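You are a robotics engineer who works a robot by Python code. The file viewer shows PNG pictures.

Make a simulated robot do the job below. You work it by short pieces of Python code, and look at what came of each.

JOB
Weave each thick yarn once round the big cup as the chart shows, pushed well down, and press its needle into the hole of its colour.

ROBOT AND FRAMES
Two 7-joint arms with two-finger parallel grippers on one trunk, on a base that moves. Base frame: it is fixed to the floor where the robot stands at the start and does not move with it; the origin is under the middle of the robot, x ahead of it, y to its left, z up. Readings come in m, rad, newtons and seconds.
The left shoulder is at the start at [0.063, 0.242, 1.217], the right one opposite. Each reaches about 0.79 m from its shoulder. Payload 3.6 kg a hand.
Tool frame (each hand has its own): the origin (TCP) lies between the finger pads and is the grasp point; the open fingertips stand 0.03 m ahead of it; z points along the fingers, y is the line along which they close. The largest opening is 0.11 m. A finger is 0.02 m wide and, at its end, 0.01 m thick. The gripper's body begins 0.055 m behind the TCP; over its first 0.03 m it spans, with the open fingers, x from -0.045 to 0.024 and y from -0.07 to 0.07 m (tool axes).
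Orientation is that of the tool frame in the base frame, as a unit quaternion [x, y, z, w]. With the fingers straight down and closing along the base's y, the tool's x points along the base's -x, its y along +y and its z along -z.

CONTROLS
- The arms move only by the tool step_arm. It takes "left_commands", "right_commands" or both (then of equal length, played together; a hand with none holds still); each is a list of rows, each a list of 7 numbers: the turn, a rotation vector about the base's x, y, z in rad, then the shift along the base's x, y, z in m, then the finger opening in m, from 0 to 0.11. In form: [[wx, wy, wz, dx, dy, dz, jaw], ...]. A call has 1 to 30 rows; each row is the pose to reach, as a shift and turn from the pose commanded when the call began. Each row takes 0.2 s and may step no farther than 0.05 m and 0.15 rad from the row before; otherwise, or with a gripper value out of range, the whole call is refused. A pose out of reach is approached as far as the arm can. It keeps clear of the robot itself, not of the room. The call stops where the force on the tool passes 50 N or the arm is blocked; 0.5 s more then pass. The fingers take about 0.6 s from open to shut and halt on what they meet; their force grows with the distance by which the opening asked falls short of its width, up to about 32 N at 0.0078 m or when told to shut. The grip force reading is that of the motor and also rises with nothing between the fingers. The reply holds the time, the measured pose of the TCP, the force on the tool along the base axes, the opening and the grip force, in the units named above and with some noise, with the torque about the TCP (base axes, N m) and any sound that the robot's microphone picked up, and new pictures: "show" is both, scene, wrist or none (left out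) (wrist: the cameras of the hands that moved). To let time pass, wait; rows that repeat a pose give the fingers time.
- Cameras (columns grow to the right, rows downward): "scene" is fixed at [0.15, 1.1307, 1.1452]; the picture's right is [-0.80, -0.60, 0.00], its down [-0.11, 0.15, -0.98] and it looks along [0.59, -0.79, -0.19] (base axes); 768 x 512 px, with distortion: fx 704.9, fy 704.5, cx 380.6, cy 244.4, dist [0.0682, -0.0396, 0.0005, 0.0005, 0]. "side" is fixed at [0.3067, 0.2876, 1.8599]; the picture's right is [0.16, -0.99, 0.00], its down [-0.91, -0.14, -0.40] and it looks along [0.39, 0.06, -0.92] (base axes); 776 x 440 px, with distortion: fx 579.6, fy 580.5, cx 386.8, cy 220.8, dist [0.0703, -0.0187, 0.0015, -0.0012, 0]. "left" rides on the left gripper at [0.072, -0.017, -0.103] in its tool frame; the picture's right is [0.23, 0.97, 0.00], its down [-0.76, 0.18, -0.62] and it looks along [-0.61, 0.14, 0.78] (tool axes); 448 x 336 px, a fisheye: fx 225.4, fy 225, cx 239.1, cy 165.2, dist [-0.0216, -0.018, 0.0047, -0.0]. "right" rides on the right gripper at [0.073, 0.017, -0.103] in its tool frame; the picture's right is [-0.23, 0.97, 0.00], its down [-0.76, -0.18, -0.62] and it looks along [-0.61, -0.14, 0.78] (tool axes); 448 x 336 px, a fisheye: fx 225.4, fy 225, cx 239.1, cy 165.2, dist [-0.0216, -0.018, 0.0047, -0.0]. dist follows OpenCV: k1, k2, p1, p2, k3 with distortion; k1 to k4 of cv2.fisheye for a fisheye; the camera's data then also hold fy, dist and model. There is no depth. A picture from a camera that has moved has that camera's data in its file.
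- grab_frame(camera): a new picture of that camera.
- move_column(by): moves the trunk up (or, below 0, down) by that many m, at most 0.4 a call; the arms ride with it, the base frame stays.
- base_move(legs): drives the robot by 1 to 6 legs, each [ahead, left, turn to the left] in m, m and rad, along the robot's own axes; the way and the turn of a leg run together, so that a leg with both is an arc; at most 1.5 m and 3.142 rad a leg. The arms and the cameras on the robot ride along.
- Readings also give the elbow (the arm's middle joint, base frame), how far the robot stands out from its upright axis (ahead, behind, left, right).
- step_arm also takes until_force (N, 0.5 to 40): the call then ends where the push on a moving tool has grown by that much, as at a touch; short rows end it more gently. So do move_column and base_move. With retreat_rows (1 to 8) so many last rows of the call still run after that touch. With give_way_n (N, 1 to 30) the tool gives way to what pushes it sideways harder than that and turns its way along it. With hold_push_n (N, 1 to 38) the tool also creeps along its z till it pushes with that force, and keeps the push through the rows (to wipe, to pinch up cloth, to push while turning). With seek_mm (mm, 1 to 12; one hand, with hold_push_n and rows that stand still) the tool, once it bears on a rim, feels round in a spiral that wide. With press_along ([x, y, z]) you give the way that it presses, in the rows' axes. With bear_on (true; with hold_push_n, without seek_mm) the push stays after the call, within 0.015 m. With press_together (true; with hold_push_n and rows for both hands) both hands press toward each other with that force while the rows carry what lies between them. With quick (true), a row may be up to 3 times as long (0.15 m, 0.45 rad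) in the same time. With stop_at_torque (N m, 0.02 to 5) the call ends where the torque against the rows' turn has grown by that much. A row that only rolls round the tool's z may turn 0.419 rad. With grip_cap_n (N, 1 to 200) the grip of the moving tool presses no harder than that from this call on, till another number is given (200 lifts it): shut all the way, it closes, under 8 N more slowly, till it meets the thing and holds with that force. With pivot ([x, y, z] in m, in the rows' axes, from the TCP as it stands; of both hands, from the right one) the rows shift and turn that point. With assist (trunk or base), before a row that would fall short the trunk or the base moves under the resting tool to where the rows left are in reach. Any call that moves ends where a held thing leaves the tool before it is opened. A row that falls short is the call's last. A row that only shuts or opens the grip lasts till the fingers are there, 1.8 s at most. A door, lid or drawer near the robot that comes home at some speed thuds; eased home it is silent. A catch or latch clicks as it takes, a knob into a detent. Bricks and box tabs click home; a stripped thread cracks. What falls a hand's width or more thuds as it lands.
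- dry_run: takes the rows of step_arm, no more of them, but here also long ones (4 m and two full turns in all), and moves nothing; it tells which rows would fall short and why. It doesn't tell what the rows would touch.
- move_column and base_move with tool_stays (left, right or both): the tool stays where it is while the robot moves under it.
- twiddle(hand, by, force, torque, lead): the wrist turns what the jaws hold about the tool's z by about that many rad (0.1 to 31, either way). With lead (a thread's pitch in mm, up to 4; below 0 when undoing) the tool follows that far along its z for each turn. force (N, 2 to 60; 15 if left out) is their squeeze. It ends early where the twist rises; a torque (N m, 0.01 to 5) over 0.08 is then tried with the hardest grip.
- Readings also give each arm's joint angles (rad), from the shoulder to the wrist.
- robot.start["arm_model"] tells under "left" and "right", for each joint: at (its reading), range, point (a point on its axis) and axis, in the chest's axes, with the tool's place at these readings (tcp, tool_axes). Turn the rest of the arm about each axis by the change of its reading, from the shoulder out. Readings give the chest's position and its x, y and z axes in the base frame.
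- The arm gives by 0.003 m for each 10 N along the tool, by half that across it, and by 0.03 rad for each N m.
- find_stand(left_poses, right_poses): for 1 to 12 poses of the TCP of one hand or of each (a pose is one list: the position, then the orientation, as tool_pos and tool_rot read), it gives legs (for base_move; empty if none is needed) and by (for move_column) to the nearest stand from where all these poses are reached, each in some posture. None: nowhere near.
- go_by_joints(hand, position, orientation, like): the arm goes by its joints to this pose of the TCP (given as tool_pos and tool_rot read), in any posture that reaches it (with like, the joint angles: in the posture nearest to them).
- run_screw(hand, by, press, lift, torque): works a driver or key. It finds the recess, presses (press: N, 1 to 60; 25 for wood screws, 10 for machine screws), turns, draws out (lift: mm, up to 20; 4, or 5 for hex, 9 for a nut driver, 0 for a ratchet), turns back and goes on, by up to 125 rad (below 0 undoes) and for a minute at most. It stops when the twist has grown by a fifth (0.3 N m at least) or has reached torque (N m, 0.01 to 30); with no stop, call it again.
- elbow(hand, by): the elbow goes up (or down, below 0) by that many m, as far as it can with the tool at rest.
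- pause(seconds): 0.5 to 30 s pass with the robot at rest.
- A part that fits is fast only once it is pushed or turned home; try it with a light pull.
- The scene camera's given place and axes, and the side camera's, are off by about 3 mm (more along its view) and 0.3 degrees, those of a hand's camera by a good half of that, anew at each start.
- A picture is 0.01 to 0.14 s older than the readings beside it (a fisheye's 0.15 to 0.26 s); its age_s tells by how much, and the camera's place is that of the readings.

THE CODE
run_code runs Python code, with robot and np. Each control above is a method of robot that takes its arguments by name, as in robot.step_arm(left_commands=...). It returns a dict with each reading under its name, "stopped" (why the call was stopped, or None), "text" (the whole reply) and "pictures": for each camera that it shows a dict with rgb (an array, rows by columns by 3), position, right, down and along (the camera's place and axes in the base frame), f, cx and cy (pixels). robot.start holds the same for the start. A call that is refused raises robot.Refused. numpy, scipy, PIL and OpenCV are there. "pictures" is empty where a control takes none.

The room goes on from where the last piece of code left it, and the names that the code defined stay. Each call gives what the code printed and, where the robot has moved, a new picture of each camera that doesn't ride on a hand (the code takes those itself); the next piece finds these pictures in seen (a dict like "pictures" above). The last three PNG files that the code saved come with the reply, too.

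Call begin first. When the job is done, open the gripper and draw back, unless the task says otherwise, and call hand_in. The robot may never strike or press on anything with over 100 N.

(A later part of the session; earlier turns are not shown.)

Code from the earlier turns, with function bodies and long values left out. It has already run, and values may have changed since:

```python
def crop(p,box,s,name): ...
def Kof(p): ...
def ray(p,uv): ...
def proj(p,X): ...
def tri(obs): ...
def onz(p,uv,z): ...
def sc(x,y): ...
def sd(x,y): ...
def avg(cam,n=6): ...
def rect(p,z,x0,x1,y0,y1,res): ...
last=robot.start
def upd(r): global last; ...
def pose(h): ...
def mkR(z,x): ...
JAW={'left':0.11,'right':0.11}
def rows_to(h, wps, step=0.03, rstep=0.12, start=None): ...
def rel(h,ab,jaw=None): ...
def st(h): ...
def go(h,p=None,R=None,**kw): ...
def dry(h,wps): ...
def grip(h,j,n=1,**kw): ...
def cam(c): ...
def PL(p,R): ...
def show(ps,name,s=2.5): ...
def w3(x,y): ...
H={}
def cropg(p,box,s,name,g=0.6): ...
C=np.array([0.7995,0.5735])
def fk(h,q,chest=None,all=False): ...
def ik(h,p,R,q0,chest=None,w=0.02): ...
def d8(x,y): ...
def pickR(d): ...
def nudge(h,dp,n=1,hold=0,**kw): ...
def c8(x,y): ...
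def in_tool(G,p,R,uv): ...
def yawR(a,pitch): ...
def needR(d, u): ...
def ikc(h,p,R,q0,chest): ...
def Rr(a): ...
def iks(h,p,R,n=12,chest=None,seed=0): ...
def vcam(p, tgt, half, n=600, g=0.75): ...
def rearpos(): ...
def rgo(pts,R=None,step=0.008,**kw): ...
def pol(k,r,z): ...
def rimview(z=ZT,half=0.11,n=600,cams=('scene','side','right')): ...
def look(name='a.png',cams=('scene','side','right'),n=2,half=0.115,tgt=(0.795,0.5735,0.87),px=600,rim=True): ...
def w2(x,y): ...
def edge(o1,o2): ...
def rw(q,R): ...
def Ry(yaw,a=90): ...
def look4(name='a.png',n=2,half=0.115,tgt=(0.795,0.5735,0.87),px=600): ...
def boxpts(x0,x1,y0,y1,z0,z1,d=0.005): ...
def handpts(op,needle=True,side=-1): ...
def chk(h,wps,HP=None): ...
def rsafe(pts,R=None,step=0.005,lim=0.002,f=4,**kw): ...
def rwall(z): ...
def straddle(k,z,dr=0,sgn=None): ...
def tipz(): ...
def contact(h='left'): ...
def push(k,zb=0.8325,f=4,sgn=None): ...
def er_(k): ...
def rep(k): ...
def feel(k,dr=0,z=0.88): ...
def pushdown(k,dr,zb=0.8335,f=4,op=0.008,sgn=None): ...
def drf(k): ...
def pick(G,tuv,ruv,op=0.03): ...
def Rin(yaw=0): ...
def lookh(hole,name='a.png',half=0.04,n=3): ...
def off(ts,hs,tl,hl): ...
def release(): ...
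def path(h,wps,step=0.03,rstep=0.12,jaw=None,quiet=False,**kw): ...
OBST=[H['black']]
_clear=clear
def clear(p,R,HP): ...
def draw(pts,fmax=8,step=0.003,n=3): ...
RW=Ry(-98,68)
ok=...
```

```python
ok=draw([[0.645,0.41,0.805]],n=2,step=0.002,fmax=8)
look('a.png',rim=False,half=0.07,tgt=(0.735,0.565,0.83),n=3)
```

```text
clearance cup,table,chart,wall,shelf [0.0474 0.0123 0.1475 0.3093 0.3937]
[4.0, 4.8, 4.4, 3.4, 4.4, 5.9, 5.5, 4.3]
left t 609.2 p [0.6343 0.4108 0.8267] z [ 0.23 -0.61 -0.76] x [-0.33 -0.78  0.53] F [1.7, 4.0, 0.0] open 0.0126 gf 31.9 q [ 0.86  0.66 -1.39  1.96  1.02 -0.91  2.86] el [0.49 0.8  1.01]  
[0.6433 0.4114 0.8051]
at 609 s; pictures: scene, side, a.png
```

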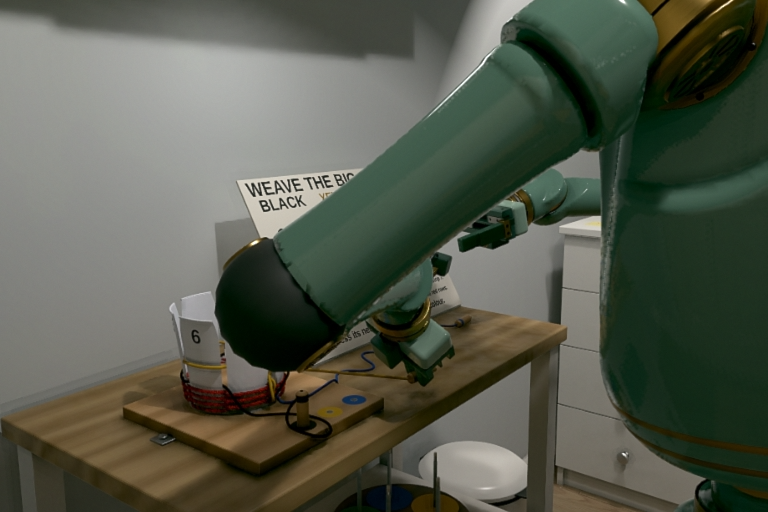

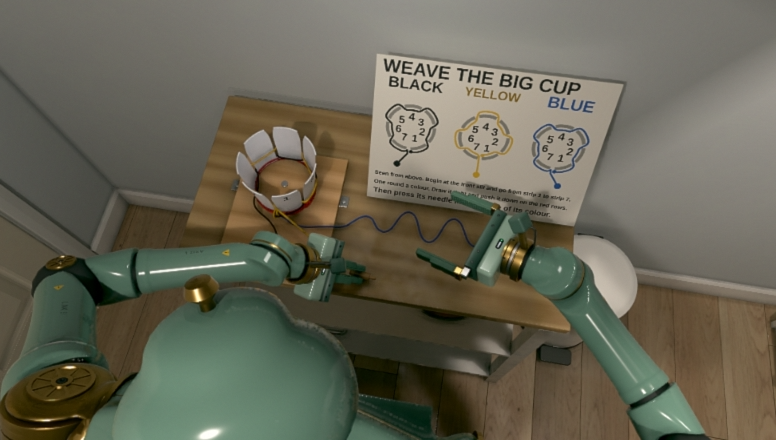

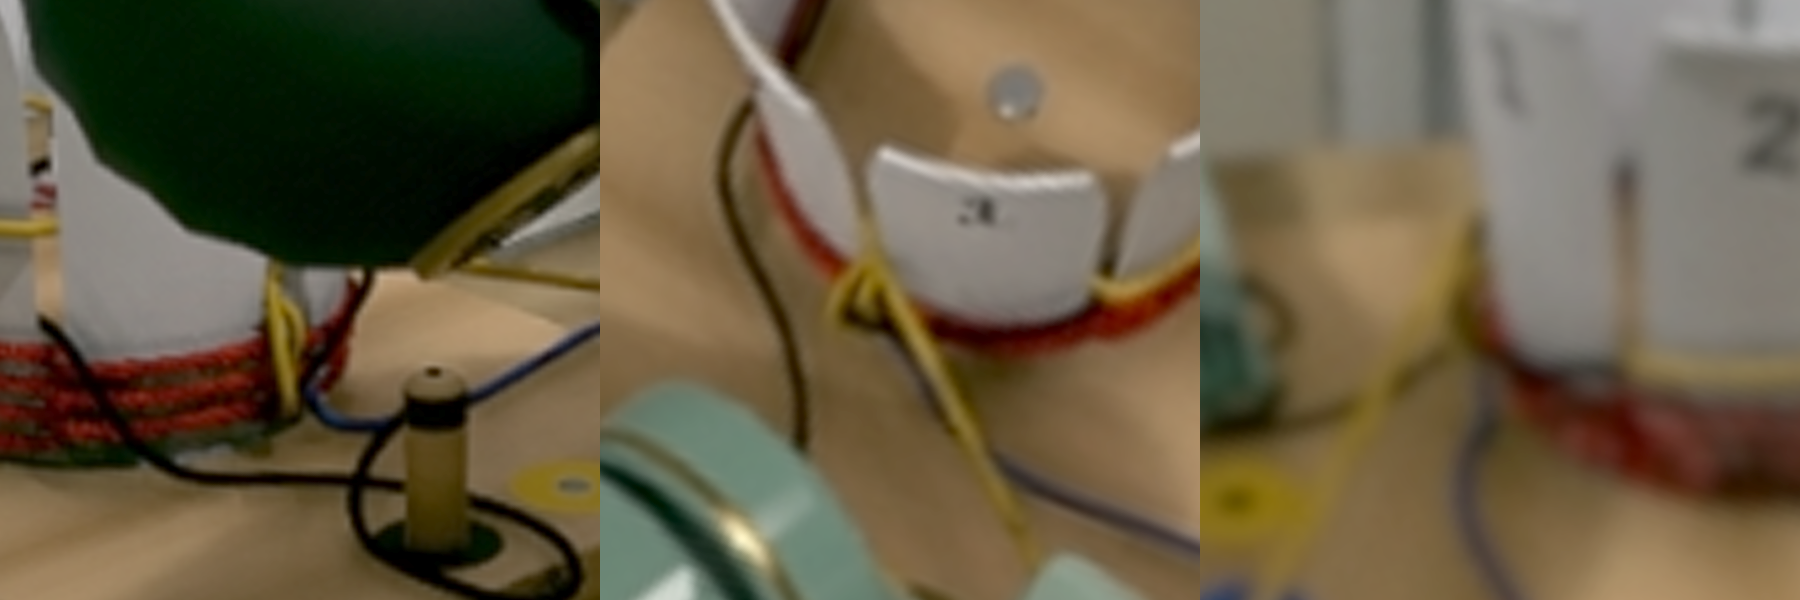

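```python
rsafe([[0.655,0.421,0.808]],f=6)
RW=Ry(-108,90)
rsafe([[0.66,0.422,0.80]],f=5)
nudge('left',[0,0,-0.016],12,until_force=2.5)
print(rearpos())
parkp,parkR=pose('left')
```

```text
clearance cup,table,chart,wall,shelf [0.0468 0.0131 0.1403 0.2993 0.3973]
left t 610.5 p [0.645  0.4173 0.8288] z [ 0.22 -0.61 -0.76] x [-0.33 -0.78  0.54] F [0.2, 0.1, -0.2] open 0.0126 gf 32.0 q [ 0.89  0.67 -1.39  1.93  1.07 -0.88  2.8 ] el [0.49 0.8  1.02]  
rear [0.6539 0.4178 0.8072]
clearance cup,table,chart,wall,shelf [0.0066 0.0129 0.1053 0.2558 0.3961]
left t 612.8 p [0.6606 0.4217 0.8229] z [-0.18 -0.54 -0.82] x [-0.25 -0.78  0.57] F [0.7, -0.5, -0.2] open 0.0126 gf 32.2 q [ 1.1   0.54 -1.47  1.59  1.88 -1.16  2.46] el [0.54 0.76 1.05]  
rear [0.6611 0.4236 0.7996]
left t 615.7 p [0.6599 0.4203 0.8109] z [-0.18 -0.55 -0.82] x [-0.25 -0.78  0.57] F [-0.6, -0.7, 1.2] open 0.0126 gf 31.6 q [ 1.07  0.53 -1.47  1.57  1.86 -1.14  2.43] el [0.54 0.76 1.04] STOP stopped in row 11 (left hand): the force on the tool changed by as much as was asked; the commanded pose now lies on the row's line, as far along as the tool got
[0.6605 0.422  0.7876]
at 616 s; pictures: scene, side
```

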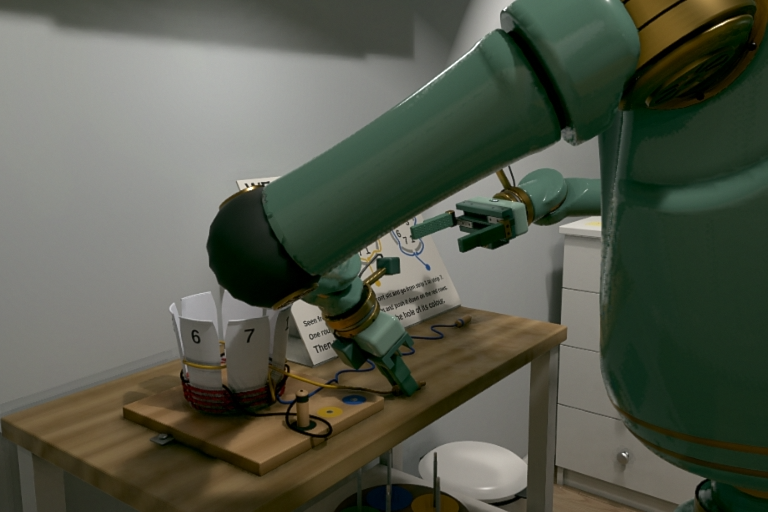

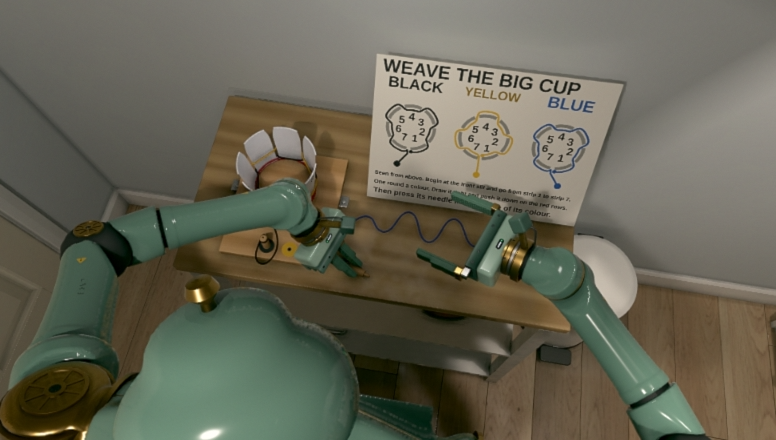

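```python
grip('left',0.022,2)
nudge('left',[0,0,0.06],5)
path('left',[([0.665,0.44,1.0],None),([0.72,0.52,1.02],mkR([0,0,-1],[-1,-0.3,0]))],jaw=0.016)
go('right',[0.70,0.31,0.97],mkR([0.42,0.85,-0.22],[0,0,1]))
r=upd(robot.move_column(by=-0.07,tool_stays='both'));print(r['stopped'],r['chest position'])
def push(k,zb=0.8335,f=4,op=0.008,sgn=None,zin=0.885):
    dr=drf(k);JAW['left']=0.016
    path('left',[straddle(k,0.94,dr,sgn)],step=0.015,rstep=0.1,quiet=True)
    if last['stopped']: return False
    path('left',[straddle(k,zin,dr,sgn)],step=0.006,until_force=5,quiet=True)
    if last['stopped']: return False
    JAW['left']=op;upd(robot.step_arm(left_commands=[[0,0,0,0,0,0,op]]*3))
    Fr=np.array(last['left_ft_force'])@er_(k)
    if abs(Fr)>1.5: dr+=np.sign(Fr)*0.0012+Fr*0.00015;print('  corr',round(Fr,1))
    for i in range(4):
        path('left',[straddle(k,zb,dr,sgn)],step=0.0025,until_force=f,quiet=True)
        if not last['stopped'] or last['left_ft_force'][2]>1.5 or tipz()[2]<zb+0.002: break
    t=tipz();print('PUSH slit',k,'tip z',t[2].round(4),'dr',(np.hypot(*(t[:2]-C))-rwall(t[2])-drf(k)).round(4),'op',last['left_opening'],'F',last['left_ft_force'],'M',last['left_moment'])
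    # open a little first, so that no yarn is taken up again
    JAW['left']=0.013
    path('left',[straddle(k,t[2]+0.002,dr,sgn)],step=0.004,quiet=True)
    path('left',[straddle(k,t[2]+0.014,dr,sgn)],step=0.004,quiet=True)
    path('left',[straddle(k,0.94,dr,sgn)],step=0.012,quiet=True,jaw=0.016)
    return True
ok=push(3,0.843) and push(4,0.843)
look4('a.png')
```

```text
left t 616.9 p [0.6601 0.42   0.8114] z [-0.18 -0.55 -0.82] x [-0.25 -0.78  0.57] F [-0.4, 0.2, 0.1] open 0.0216 gf 0.0 q [ 1.08  0.53 -1.47  1.57  1.87 -1.15  2.43] el [0.54 0.76 1.05]  
left t 618.4 p [0.6599 0.4213 0.8697] z [-0.18 -0.55 -0.82] x [-0.25 -0.78  0.57] F [0.2, 0.0, 0.1] open 0.0216 gf 0.1 q [ 1.18  0.58 -1.46  1.7   1.92 -1.22  2.57] el [0.55 0.77 1.07]  
left t 621.7 p [0.7205 0.5195 1.0216] z [-0.01  0.01 -1.  ] x [-0.96 -0.28  0.  ] F [-0.9, 0.3, -0.4] open 0.0158 gf 0.1 q [ 1.64  0.58 -1.48  1.75  2.21 -2.02  2.13] el [0.58 0.77 1.19]  
right t 622.8 p [0.6978 0.3111 0.9674] z [ 0.43  0.88 -0.23] x [0.1  0.2  0.97] F [0.1, -0.6, -0.4] open 0.1099 gf 0.0 q [ 0.61  0.82 -0.9   2.02 -1.78  0.41 -0.7 ] el [ 0.42 -0.07  1.01]  
None [0.3065, 0.3846, 1.1425]
PUSH slit 3 tip z 0.8426 dr -0.0003 op 0.0073 F [0.4, 0.4, 0.3] M [-0.01, 0.03, 0.05]
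left t 650.7 p [0.8566 0.6011 0.8833] z [-0.13 -0.06 -0.99] x [-0.43  0.9   0.  ] F [0.4, 0.3, -0.1] open 0.0078 gf 0.1 q [ 1.43  0.41 -1.07  0.99  2.02 -2.22  0.17] el [0.62 0.72 1.05] STOP stopped in row 15 (left hand): the force on the tool changed by as much as was asked; the commanded pose now lies on the row's line, as far along as the tool got
PUSH slit 4 tip z 0.8428 dr 0.0014 op 0.0078 F [0.4, 0.5, 0.4] M [0.0, 0.0, 0.0]
at 656 s; pictures: scene, side, a.png
```

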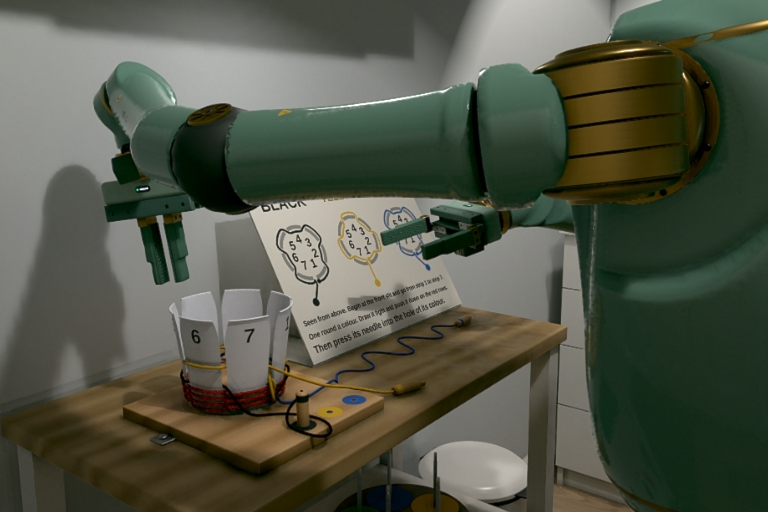

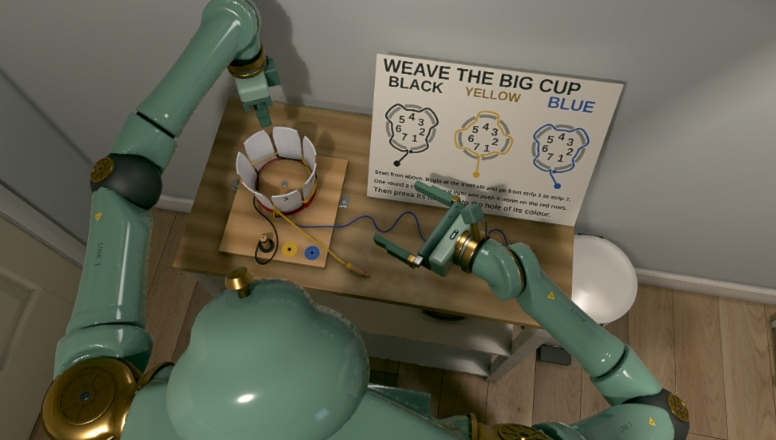

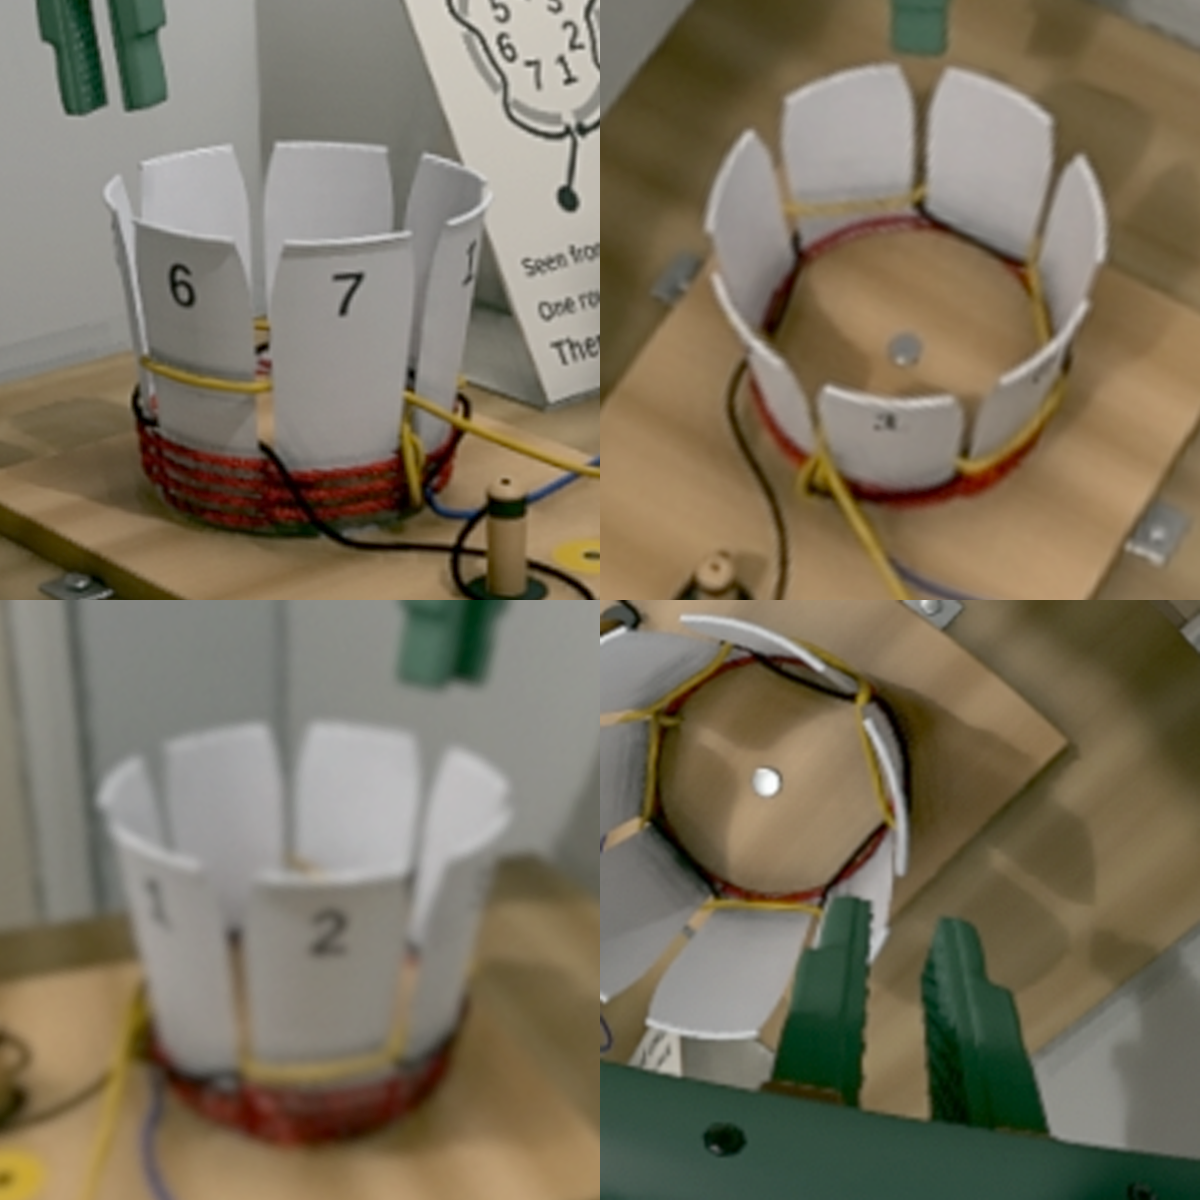

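```python
ok=push(5) and push(6) and push(7,0.838,f=3,sgn=-1)
look4('a.png')
ok=ok and push(4) and push(3) and push(2) and push(1)
look4('b.png')
```

```text
left t 666.7 p [0.8134 0.6357 0.8663] z [-0.03 -0.15 -0.99] x [-0.98  0.22  0.  ] F [-0.6, -0.1, -0.1] open 0.0073 gf 0.1 q [ 1.38  0.72 -1.19  1.39  2.02 -1.9   1.01] el [0.57 0.81 1.05] STOP stopped in row 22 (left hand): the force on the tool changed by as much as was asked; the commanded pose now lies on the row's line, as far along as the tool got
PUSH slit 5 tip z 0.8331 dr 0.0009 op 0.0073 F [1.1, 0.6, 1.8] M [0.0, -0.01, 0.0]
left t 680.6 p [0.7565 0.625  0.8849] z [ 0.09 -0.12 -0.99] x [-0.78 -0.62  0.01] F [-0.5, 0.1, -1.0] open 0.0083 gf 0.1 q [ 1.5   0.92 -1.41  1.82  1.92 -1.69  2.08] el [0.54 0.86 1.08] STOP stopped in row 14 (left hand): the force on the tool changed by as much as was asked; the commanded pose now lies on the row's line, as far along as the tool got
left t 683.3 p [0.7597 0.6241 0.8625] z [ 0.1  -0.12 -0.99] x [-0.78 -0.62 -0.  ] F [-0.8, 1.1, 2.1] open 0.0084 gf 0.4 q [ 1.44  0.9  -1.41  1.8   1.85 -1.64  2.05] el [0.54 0.85 1.07] STOP stopped in row 9 (left hand): the force on the tool changed by as much as was asked; the commanded pose now lies on the row's line, as far along as the tool got
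PUSH slit 6 tip z 0.8329 dr 0.0005 op 0.0084 F [-0.8, 1.1, 2.1] M [0.0, 0.01, 0.01]
left t 700.7 p [0.7329 0.5732 0.8685] z [ 0.15 -0.   -0.99] x [ 0.  1. -0.] F [-0.2, 0.7, 1.2] open 0.0072 gf 0.3 q [ 1.19  0.73 -1.1   1.95  1.78 -2.09  0.2 ] el [0.55 0.81 1.01] STOP stopped in row 20 (left hand): the force on the tool changed by as much as was asked; the commanded pose now lies on the row's line, as far along as the tool got
PUSH slit 7 tip z 0.8388 dr 0.0004 op 0.0072 F [-0.2, 0.7, 1.2] M [0.03, 0.0, 0.04]
left t 712.2 p [0.8623 0.6036 0.9101] z [-0.13 -0.07 -0.99] x [-0.44  0.9  -0.  ] F [-1.1, -0.2, 0.3] open 0.0085 gf 0.7 q [ 1.52  0.42 -1.17  0.96  2.12 -2.2   0.16] el [0.62 0.73 1.07] STOP stopped in row 4 (left hand): the force on the tool changed by as much as was asked; the commanded pose now lies on the row's line, as far along as the tool got
PUSH slit 4 tip z 0.8337 dr 0.0 op 0.0076 F [0.2, -0.1, 2.2] M [-0.03, -0.06, 0.0]
left t 730.1 p [0.8638 0.5437 0.9109] z [-0.14  0.07 -0.99] x [-0.43 -0.9  -0.  ] F [-1.4, 0.5, -1.5] open 0.0072 gf 0.4 q [ 1.77  0.25 -1.74  0.87  2.34 -1.95  2.37] el [0.64 0.68 1.13] STOP stopped in row 3 (left hand): the force on the tool changed by as much as was asked; the commanded pose now lies on the row's line, as far along as the tool got
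left t 734.8 p [0.855  0.5474 0.8674] z [-0.14  0.07 -0.99] x [-0.44 -0.9  -0.  ] F [-0.2, -0.8, -0.1] open 0.0071 gf 0.0 q [ 1.69  0.28 -1.74  0.91  2.24 -1.85  2.34] el [0.63 0.68 1.11] STOP stopped in row 20 (left hand): the force on the tool changed by as much as was asked; the commanded pose now lies on the row's line, as far along as the tool got
PUSH slit 3 tip z 0.8358 dr -0.0011 op 0.0071 F [0.2, 0.4, 3.8] M [0.05, -0.04, 0.02]
PUSH slit 2 tip z 0.8356 dr -0.0007 op 0.008 F [0.4, -0.5, 1.0] M [-0.04, 0.0, 0.01]
left t 764.9 p [0.7586 0.5218 0.864 ] z [ 0.1   0.12 -0.99] x [-0.79  0.62 -0.  ] F [-0.9, -0.1, 3.2] open 0.0082 gf 0.0 q [ 1.43  0.52 -1.39  1.71  1.85 -2.08  1.2 ] el [0.6  0.75 1.05] STOP stopped in row 22 (left hand): the force on the tool changed by as much as was asked; the commanded pose now lies on the row's line, as far along as the tool got
PUSH slit 1 tip z 0.8344 dr 0.0 op 0.0082 F [-0.9, -0.1, 3.2] M [0.04, 0.02, -0.04]
at 769 s; pictures: scene, side, a.png, b.png
```

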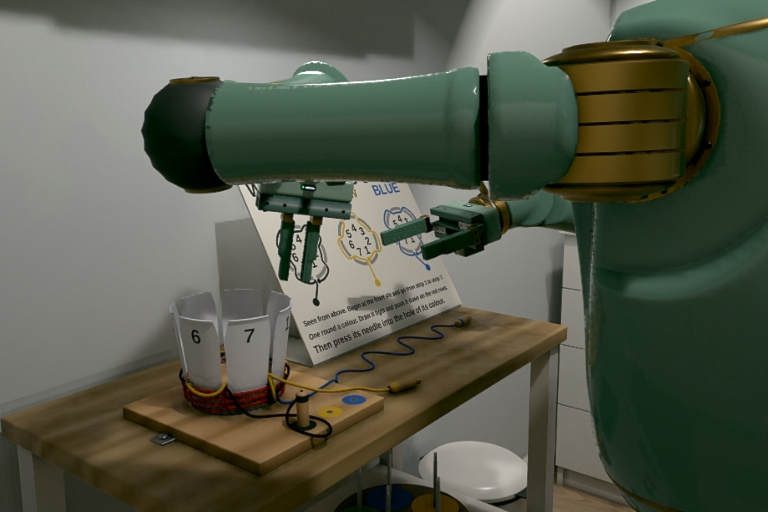

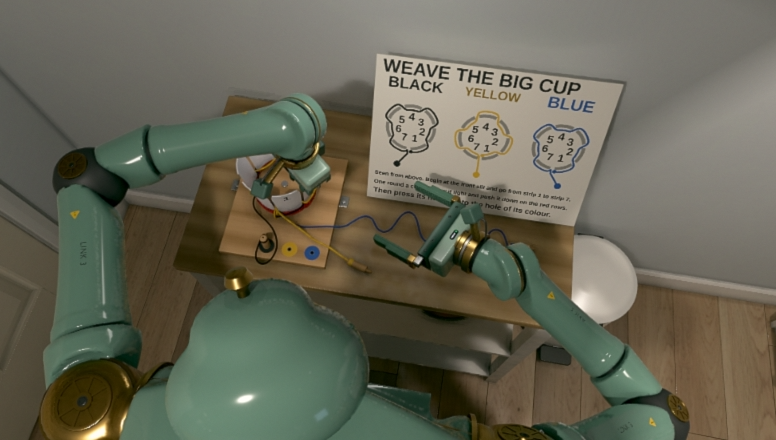

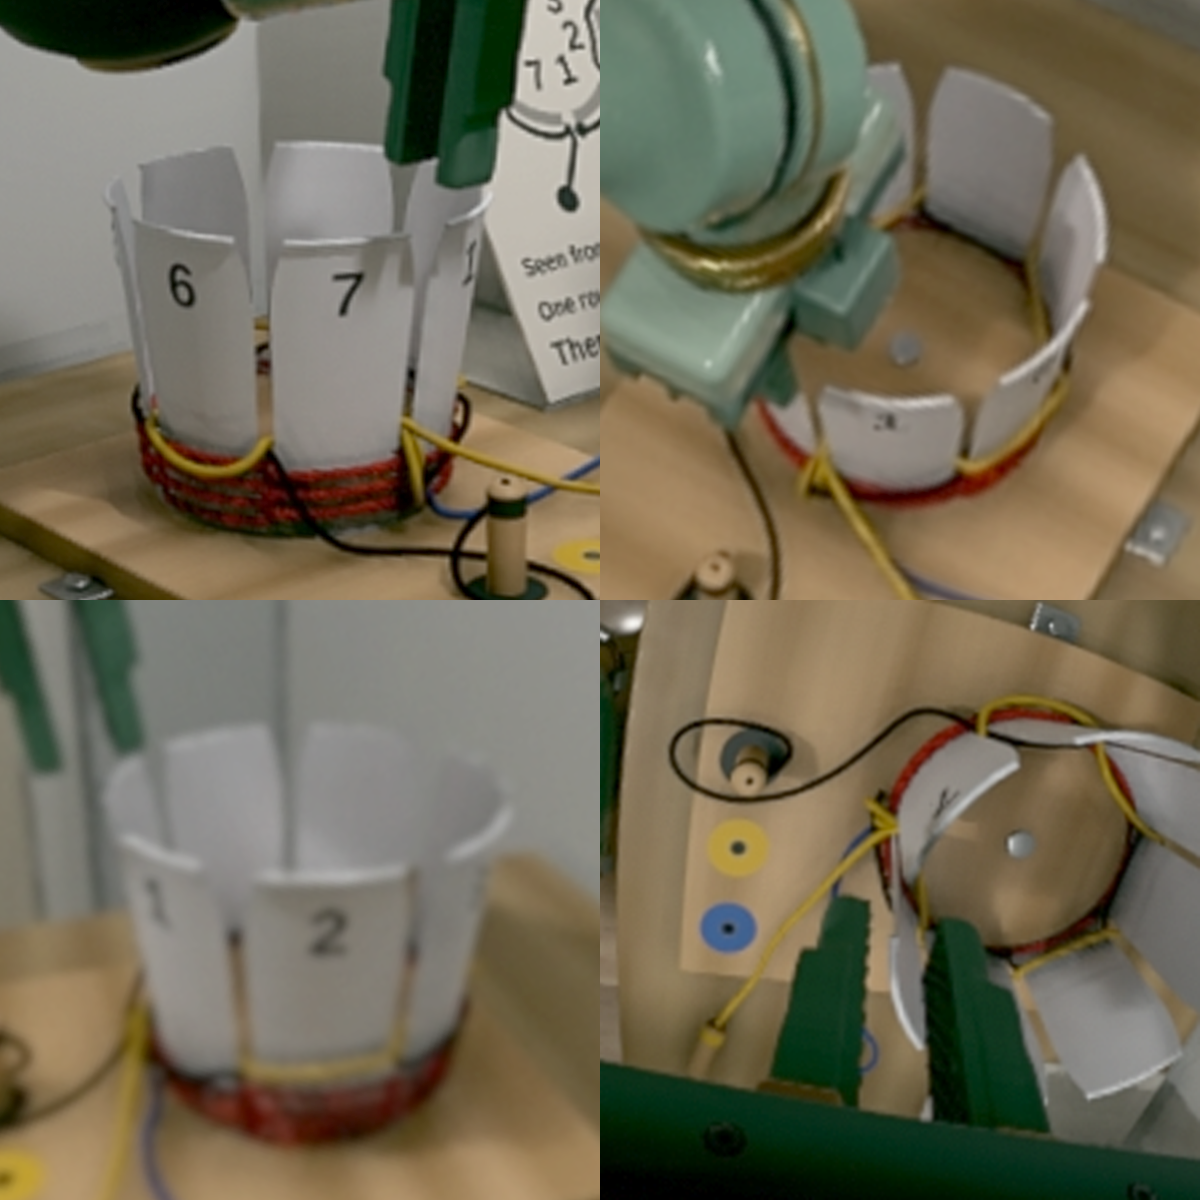

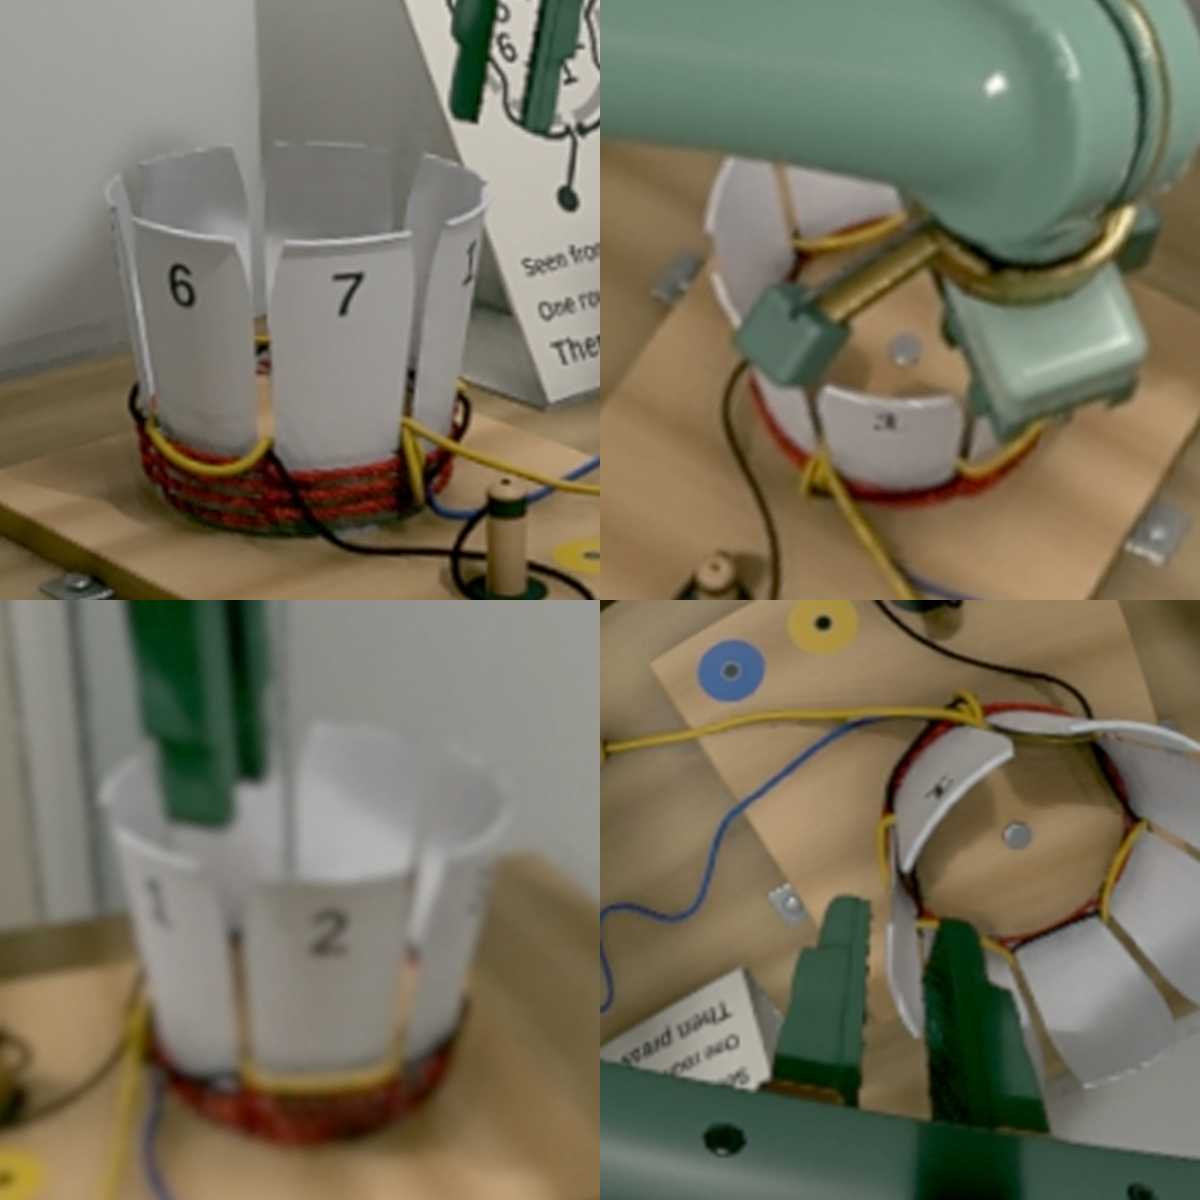

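```python
def toneedle():
    path('left',[([0.73,0.50,1.0],None)],quiet=True)
    go('right',[0.67,0.2,1.0])
    r=upd(robot.move_column(by=0.07,tool_stays='both'));print(r['stopped'],r['chest position'])
    W=[([0.67,0.44,0.99],mkR([0,0,-1],[-1,-0.6,0])),(parkp+[0,0,0.10],parkR),(parkp+[0,0,0.04],parkR)]
    c=chk('left',W,handpts(0.036,False));dry('left',W)
    if c[0]>0.003:
        path('left',W,step=0.02,rstep=0.1,jaw=0.036,grip_cap_n=200)
        N=avg('left',3);show([N],'a.png',3);return N
N1=toneedle()
```

```text
right t 771.0 p [0.6684 0.1989 1.0006] z [ 0.43  0.87 -0.23] x [0.1  0.21 0.97] F [0.2, 0.6, 0.4] open 0.1099 gf 0.0 q [ 0.36  1.3  -0.38  2.31 -1.17  0.47 -1.  ] el [ 0.37 -0.16  1.05]  
None [0.2864, 0.3836, 1.2074]
clearance cup,table,chart,wall,shelf [0.0198 0.0406 0.1172 0.2098 0.2074]
8 every row is in reach
left t 778.2 p [0.6589 0.4197 0.8528] z [-0.18 -0.54 -0.82] x [-0.25 -0.78  0.57] F [0.8, -0.2, -0.1] open 0.036 gf 0.0 q [ 1.16  0.56 -1.48  1.66  1.91 -1.18  2.52] el [0.55 0.77 1.07]
at 778 s; pictures: scene, side, a.png
```

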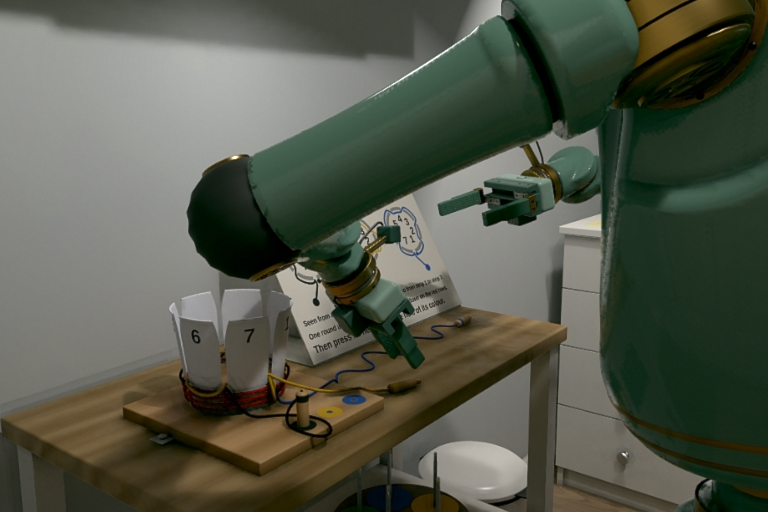

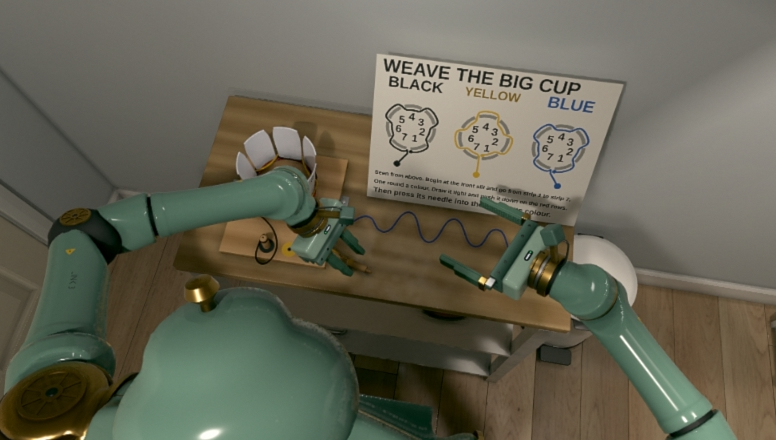

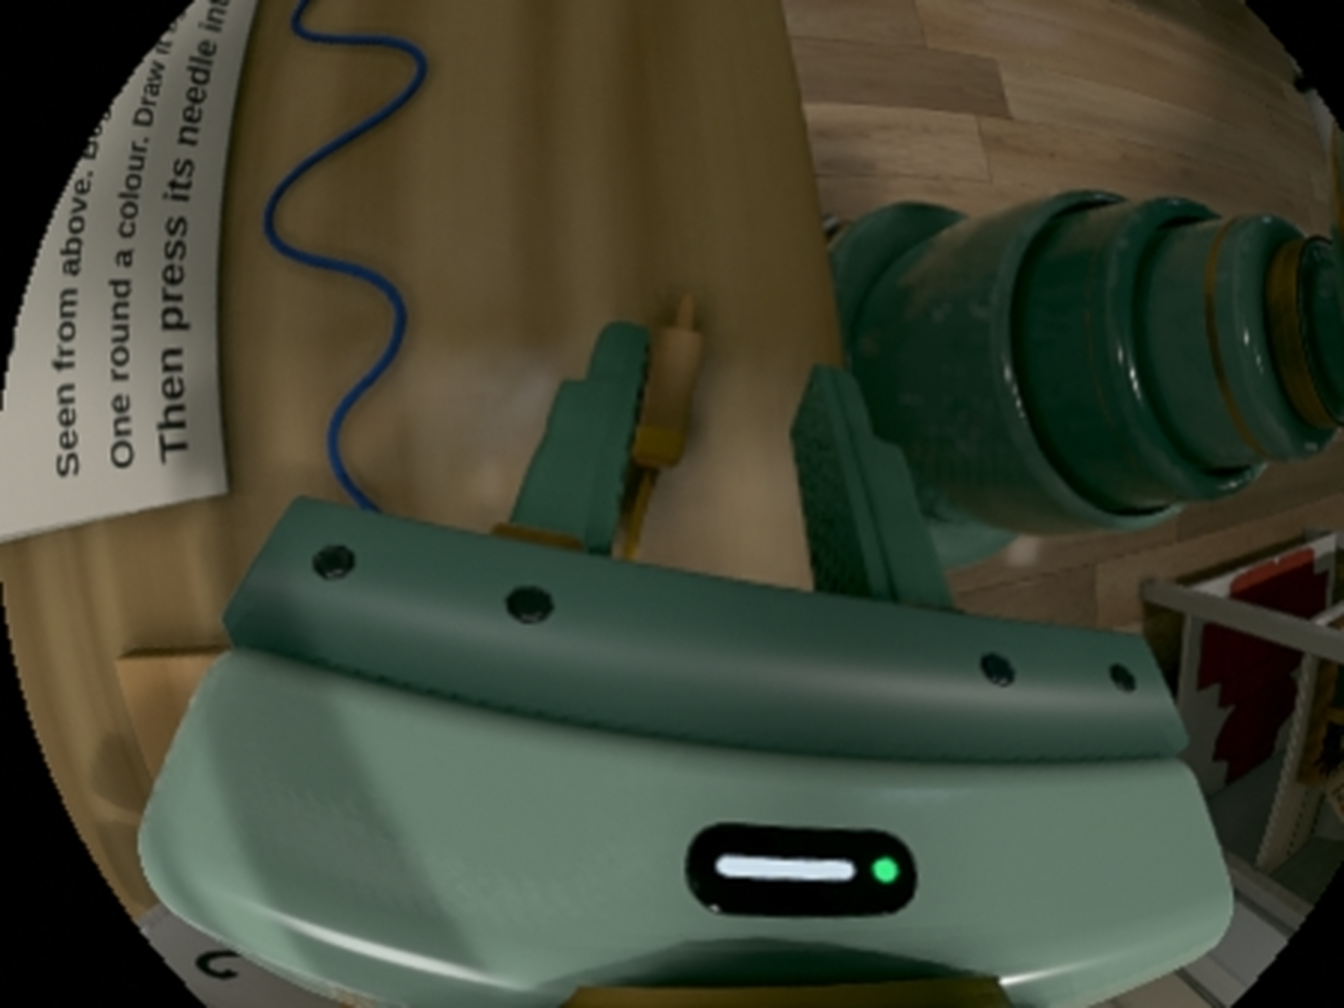

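```python
st('left')
```

```text
left t 778.2 p [0.6589 0.4197 0.8528] z [-0.18 -0.54 -0.82] x [-0.25 -0.78  0.57] F [0.8, -0.2, -0.1] open 0.036 gf 0.0 q [ 1.16  0.56 -1.48  1.66  1.91 -1.18  2.52] el [0.55 0.77 1.07]
at 778 s; pictures: none, as the robot has not moved
```

```python
N1=avg('left',3);show([N1],'a.png',3)
print(onz(N1,w3(688,293),0.7875),onz(N1,w3(656,464),0.7875))
look('b.png',rim=False,half=0.2,tgt=(0.74,0.5,0.83))
```

```text
[0.6535 0.3721 0.7875] [0.6685 0.4196 0.7875]
at 778 s; pictures: a.png, b.png
```

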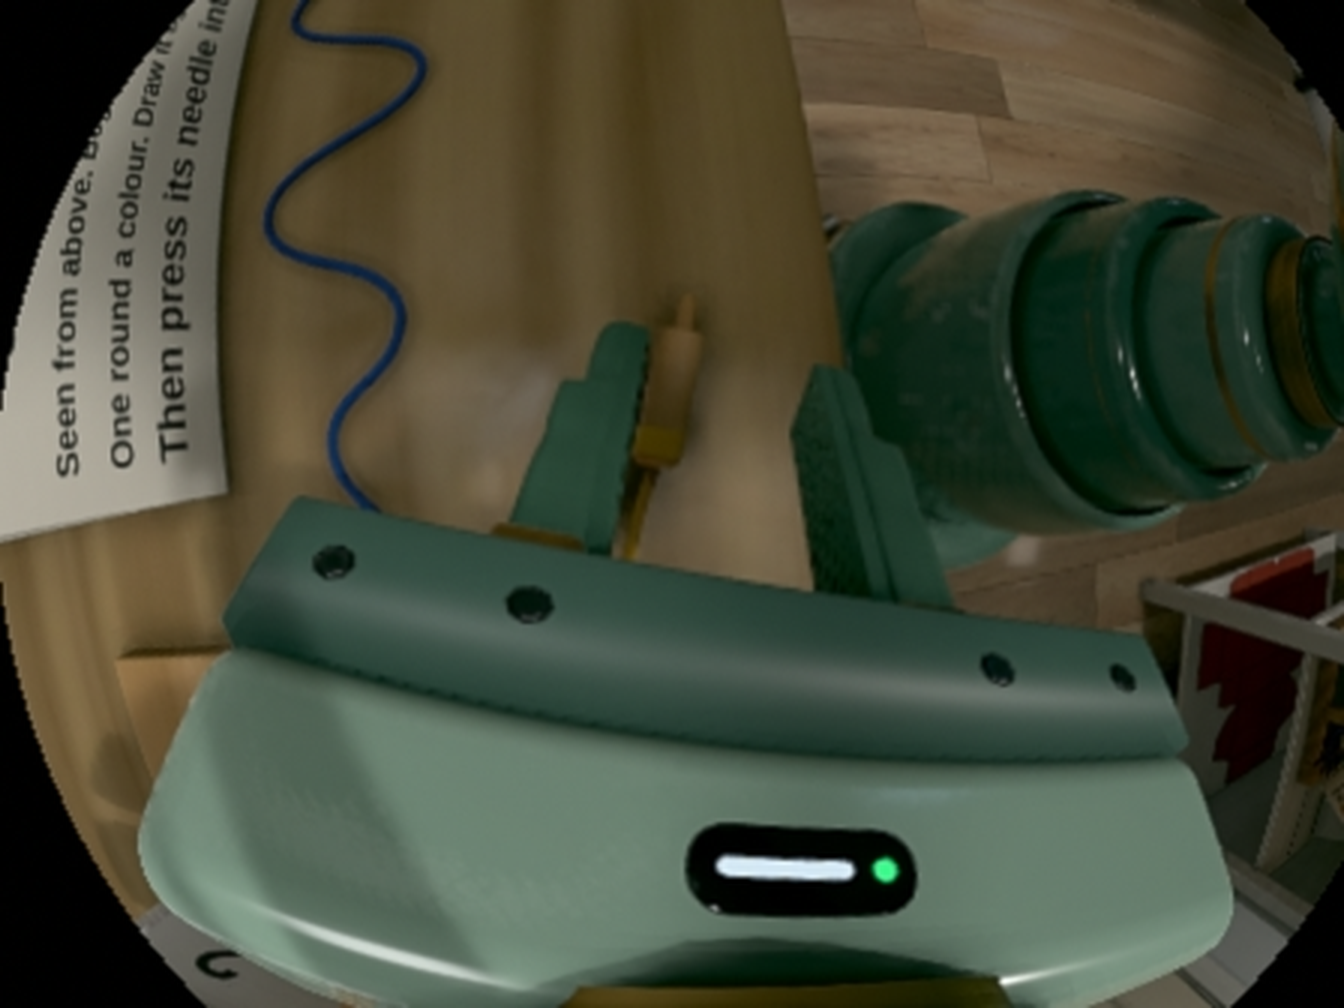

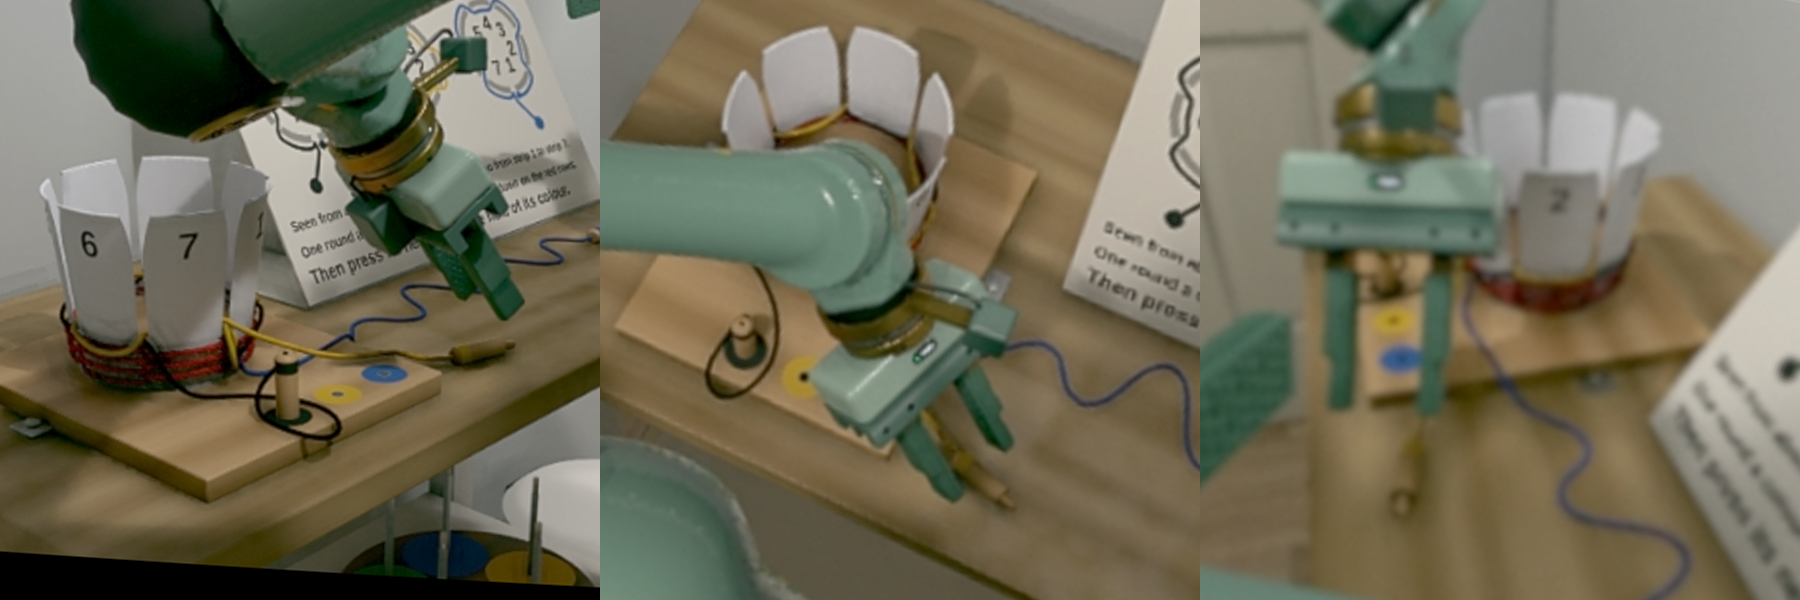

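```python
ok=pick(N1,w3(688,293),w3(656,464));print(ok, rearpos())
look4('a.png',half=0.16,tgt=(0.74,0.52,0.83))
```

```text
tip [0.6535 0.3721 0.7875] rear [0.6685 0.4196 0.7875] 0.049788524925018625
yaw -107.59069928355927
left t 782.3 p [0.6701 0.4173 0.8114] z [-0.17 -0.55 -0.82] x [-0.25 -0.78  0.57] F [-0.5, -0.8, 1.6] open 0.0303 gf 0.0 q [ 1.09  0.51 -1.47  1.52  1.88 -1.14  2.4 ] el [0.54 0.75 1.05] STOP stopped in row 9 (left hand): the force on the tool changed by as much as was asked; the commanded pose now lies on the row's line, as far along as the tool got
left t 783.2 p [0.6704 0.4174 0.8118] z [-0.17 -0.55 -0.82] x [-0.25 -0.78  0.57] F [-0.4, 0.6, 0.2] open 0.0302 gf 0.1 q [ 1.09  0.51 -1.47  1.52  1.88 -1.14  2.4 ] el [0.54 0.75 1.05]  
left t 784.5 p [0.6708 0.4187 0.8116] z [-0.17 -0.55 -0.82] x [-0.25 -0.78  0.57] F [0.4, -0.7, 0.8] open 0.0121 gf 31.8 q [ 1.09  0.51 -1.47  1.52  1.88 -1.14  2.41] el [0.54 0.75 1.05]  
left t 785.5 p [0.6706 0.4183 0.8276] z [-0.17 -0.55 -0.82] x [-0.25 -0.78  0.57] F [0.2, 0.2, -0.6] open 0.0129 gf 32.1 q [ 1.12  0.53 -1.47  1.57  1.9  -1.16  2.45] el [0.54 0.75 1.05]  
True [0.6713 0.4201 0.8043]
at 786 s; pictures: scene, side, a.png
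```

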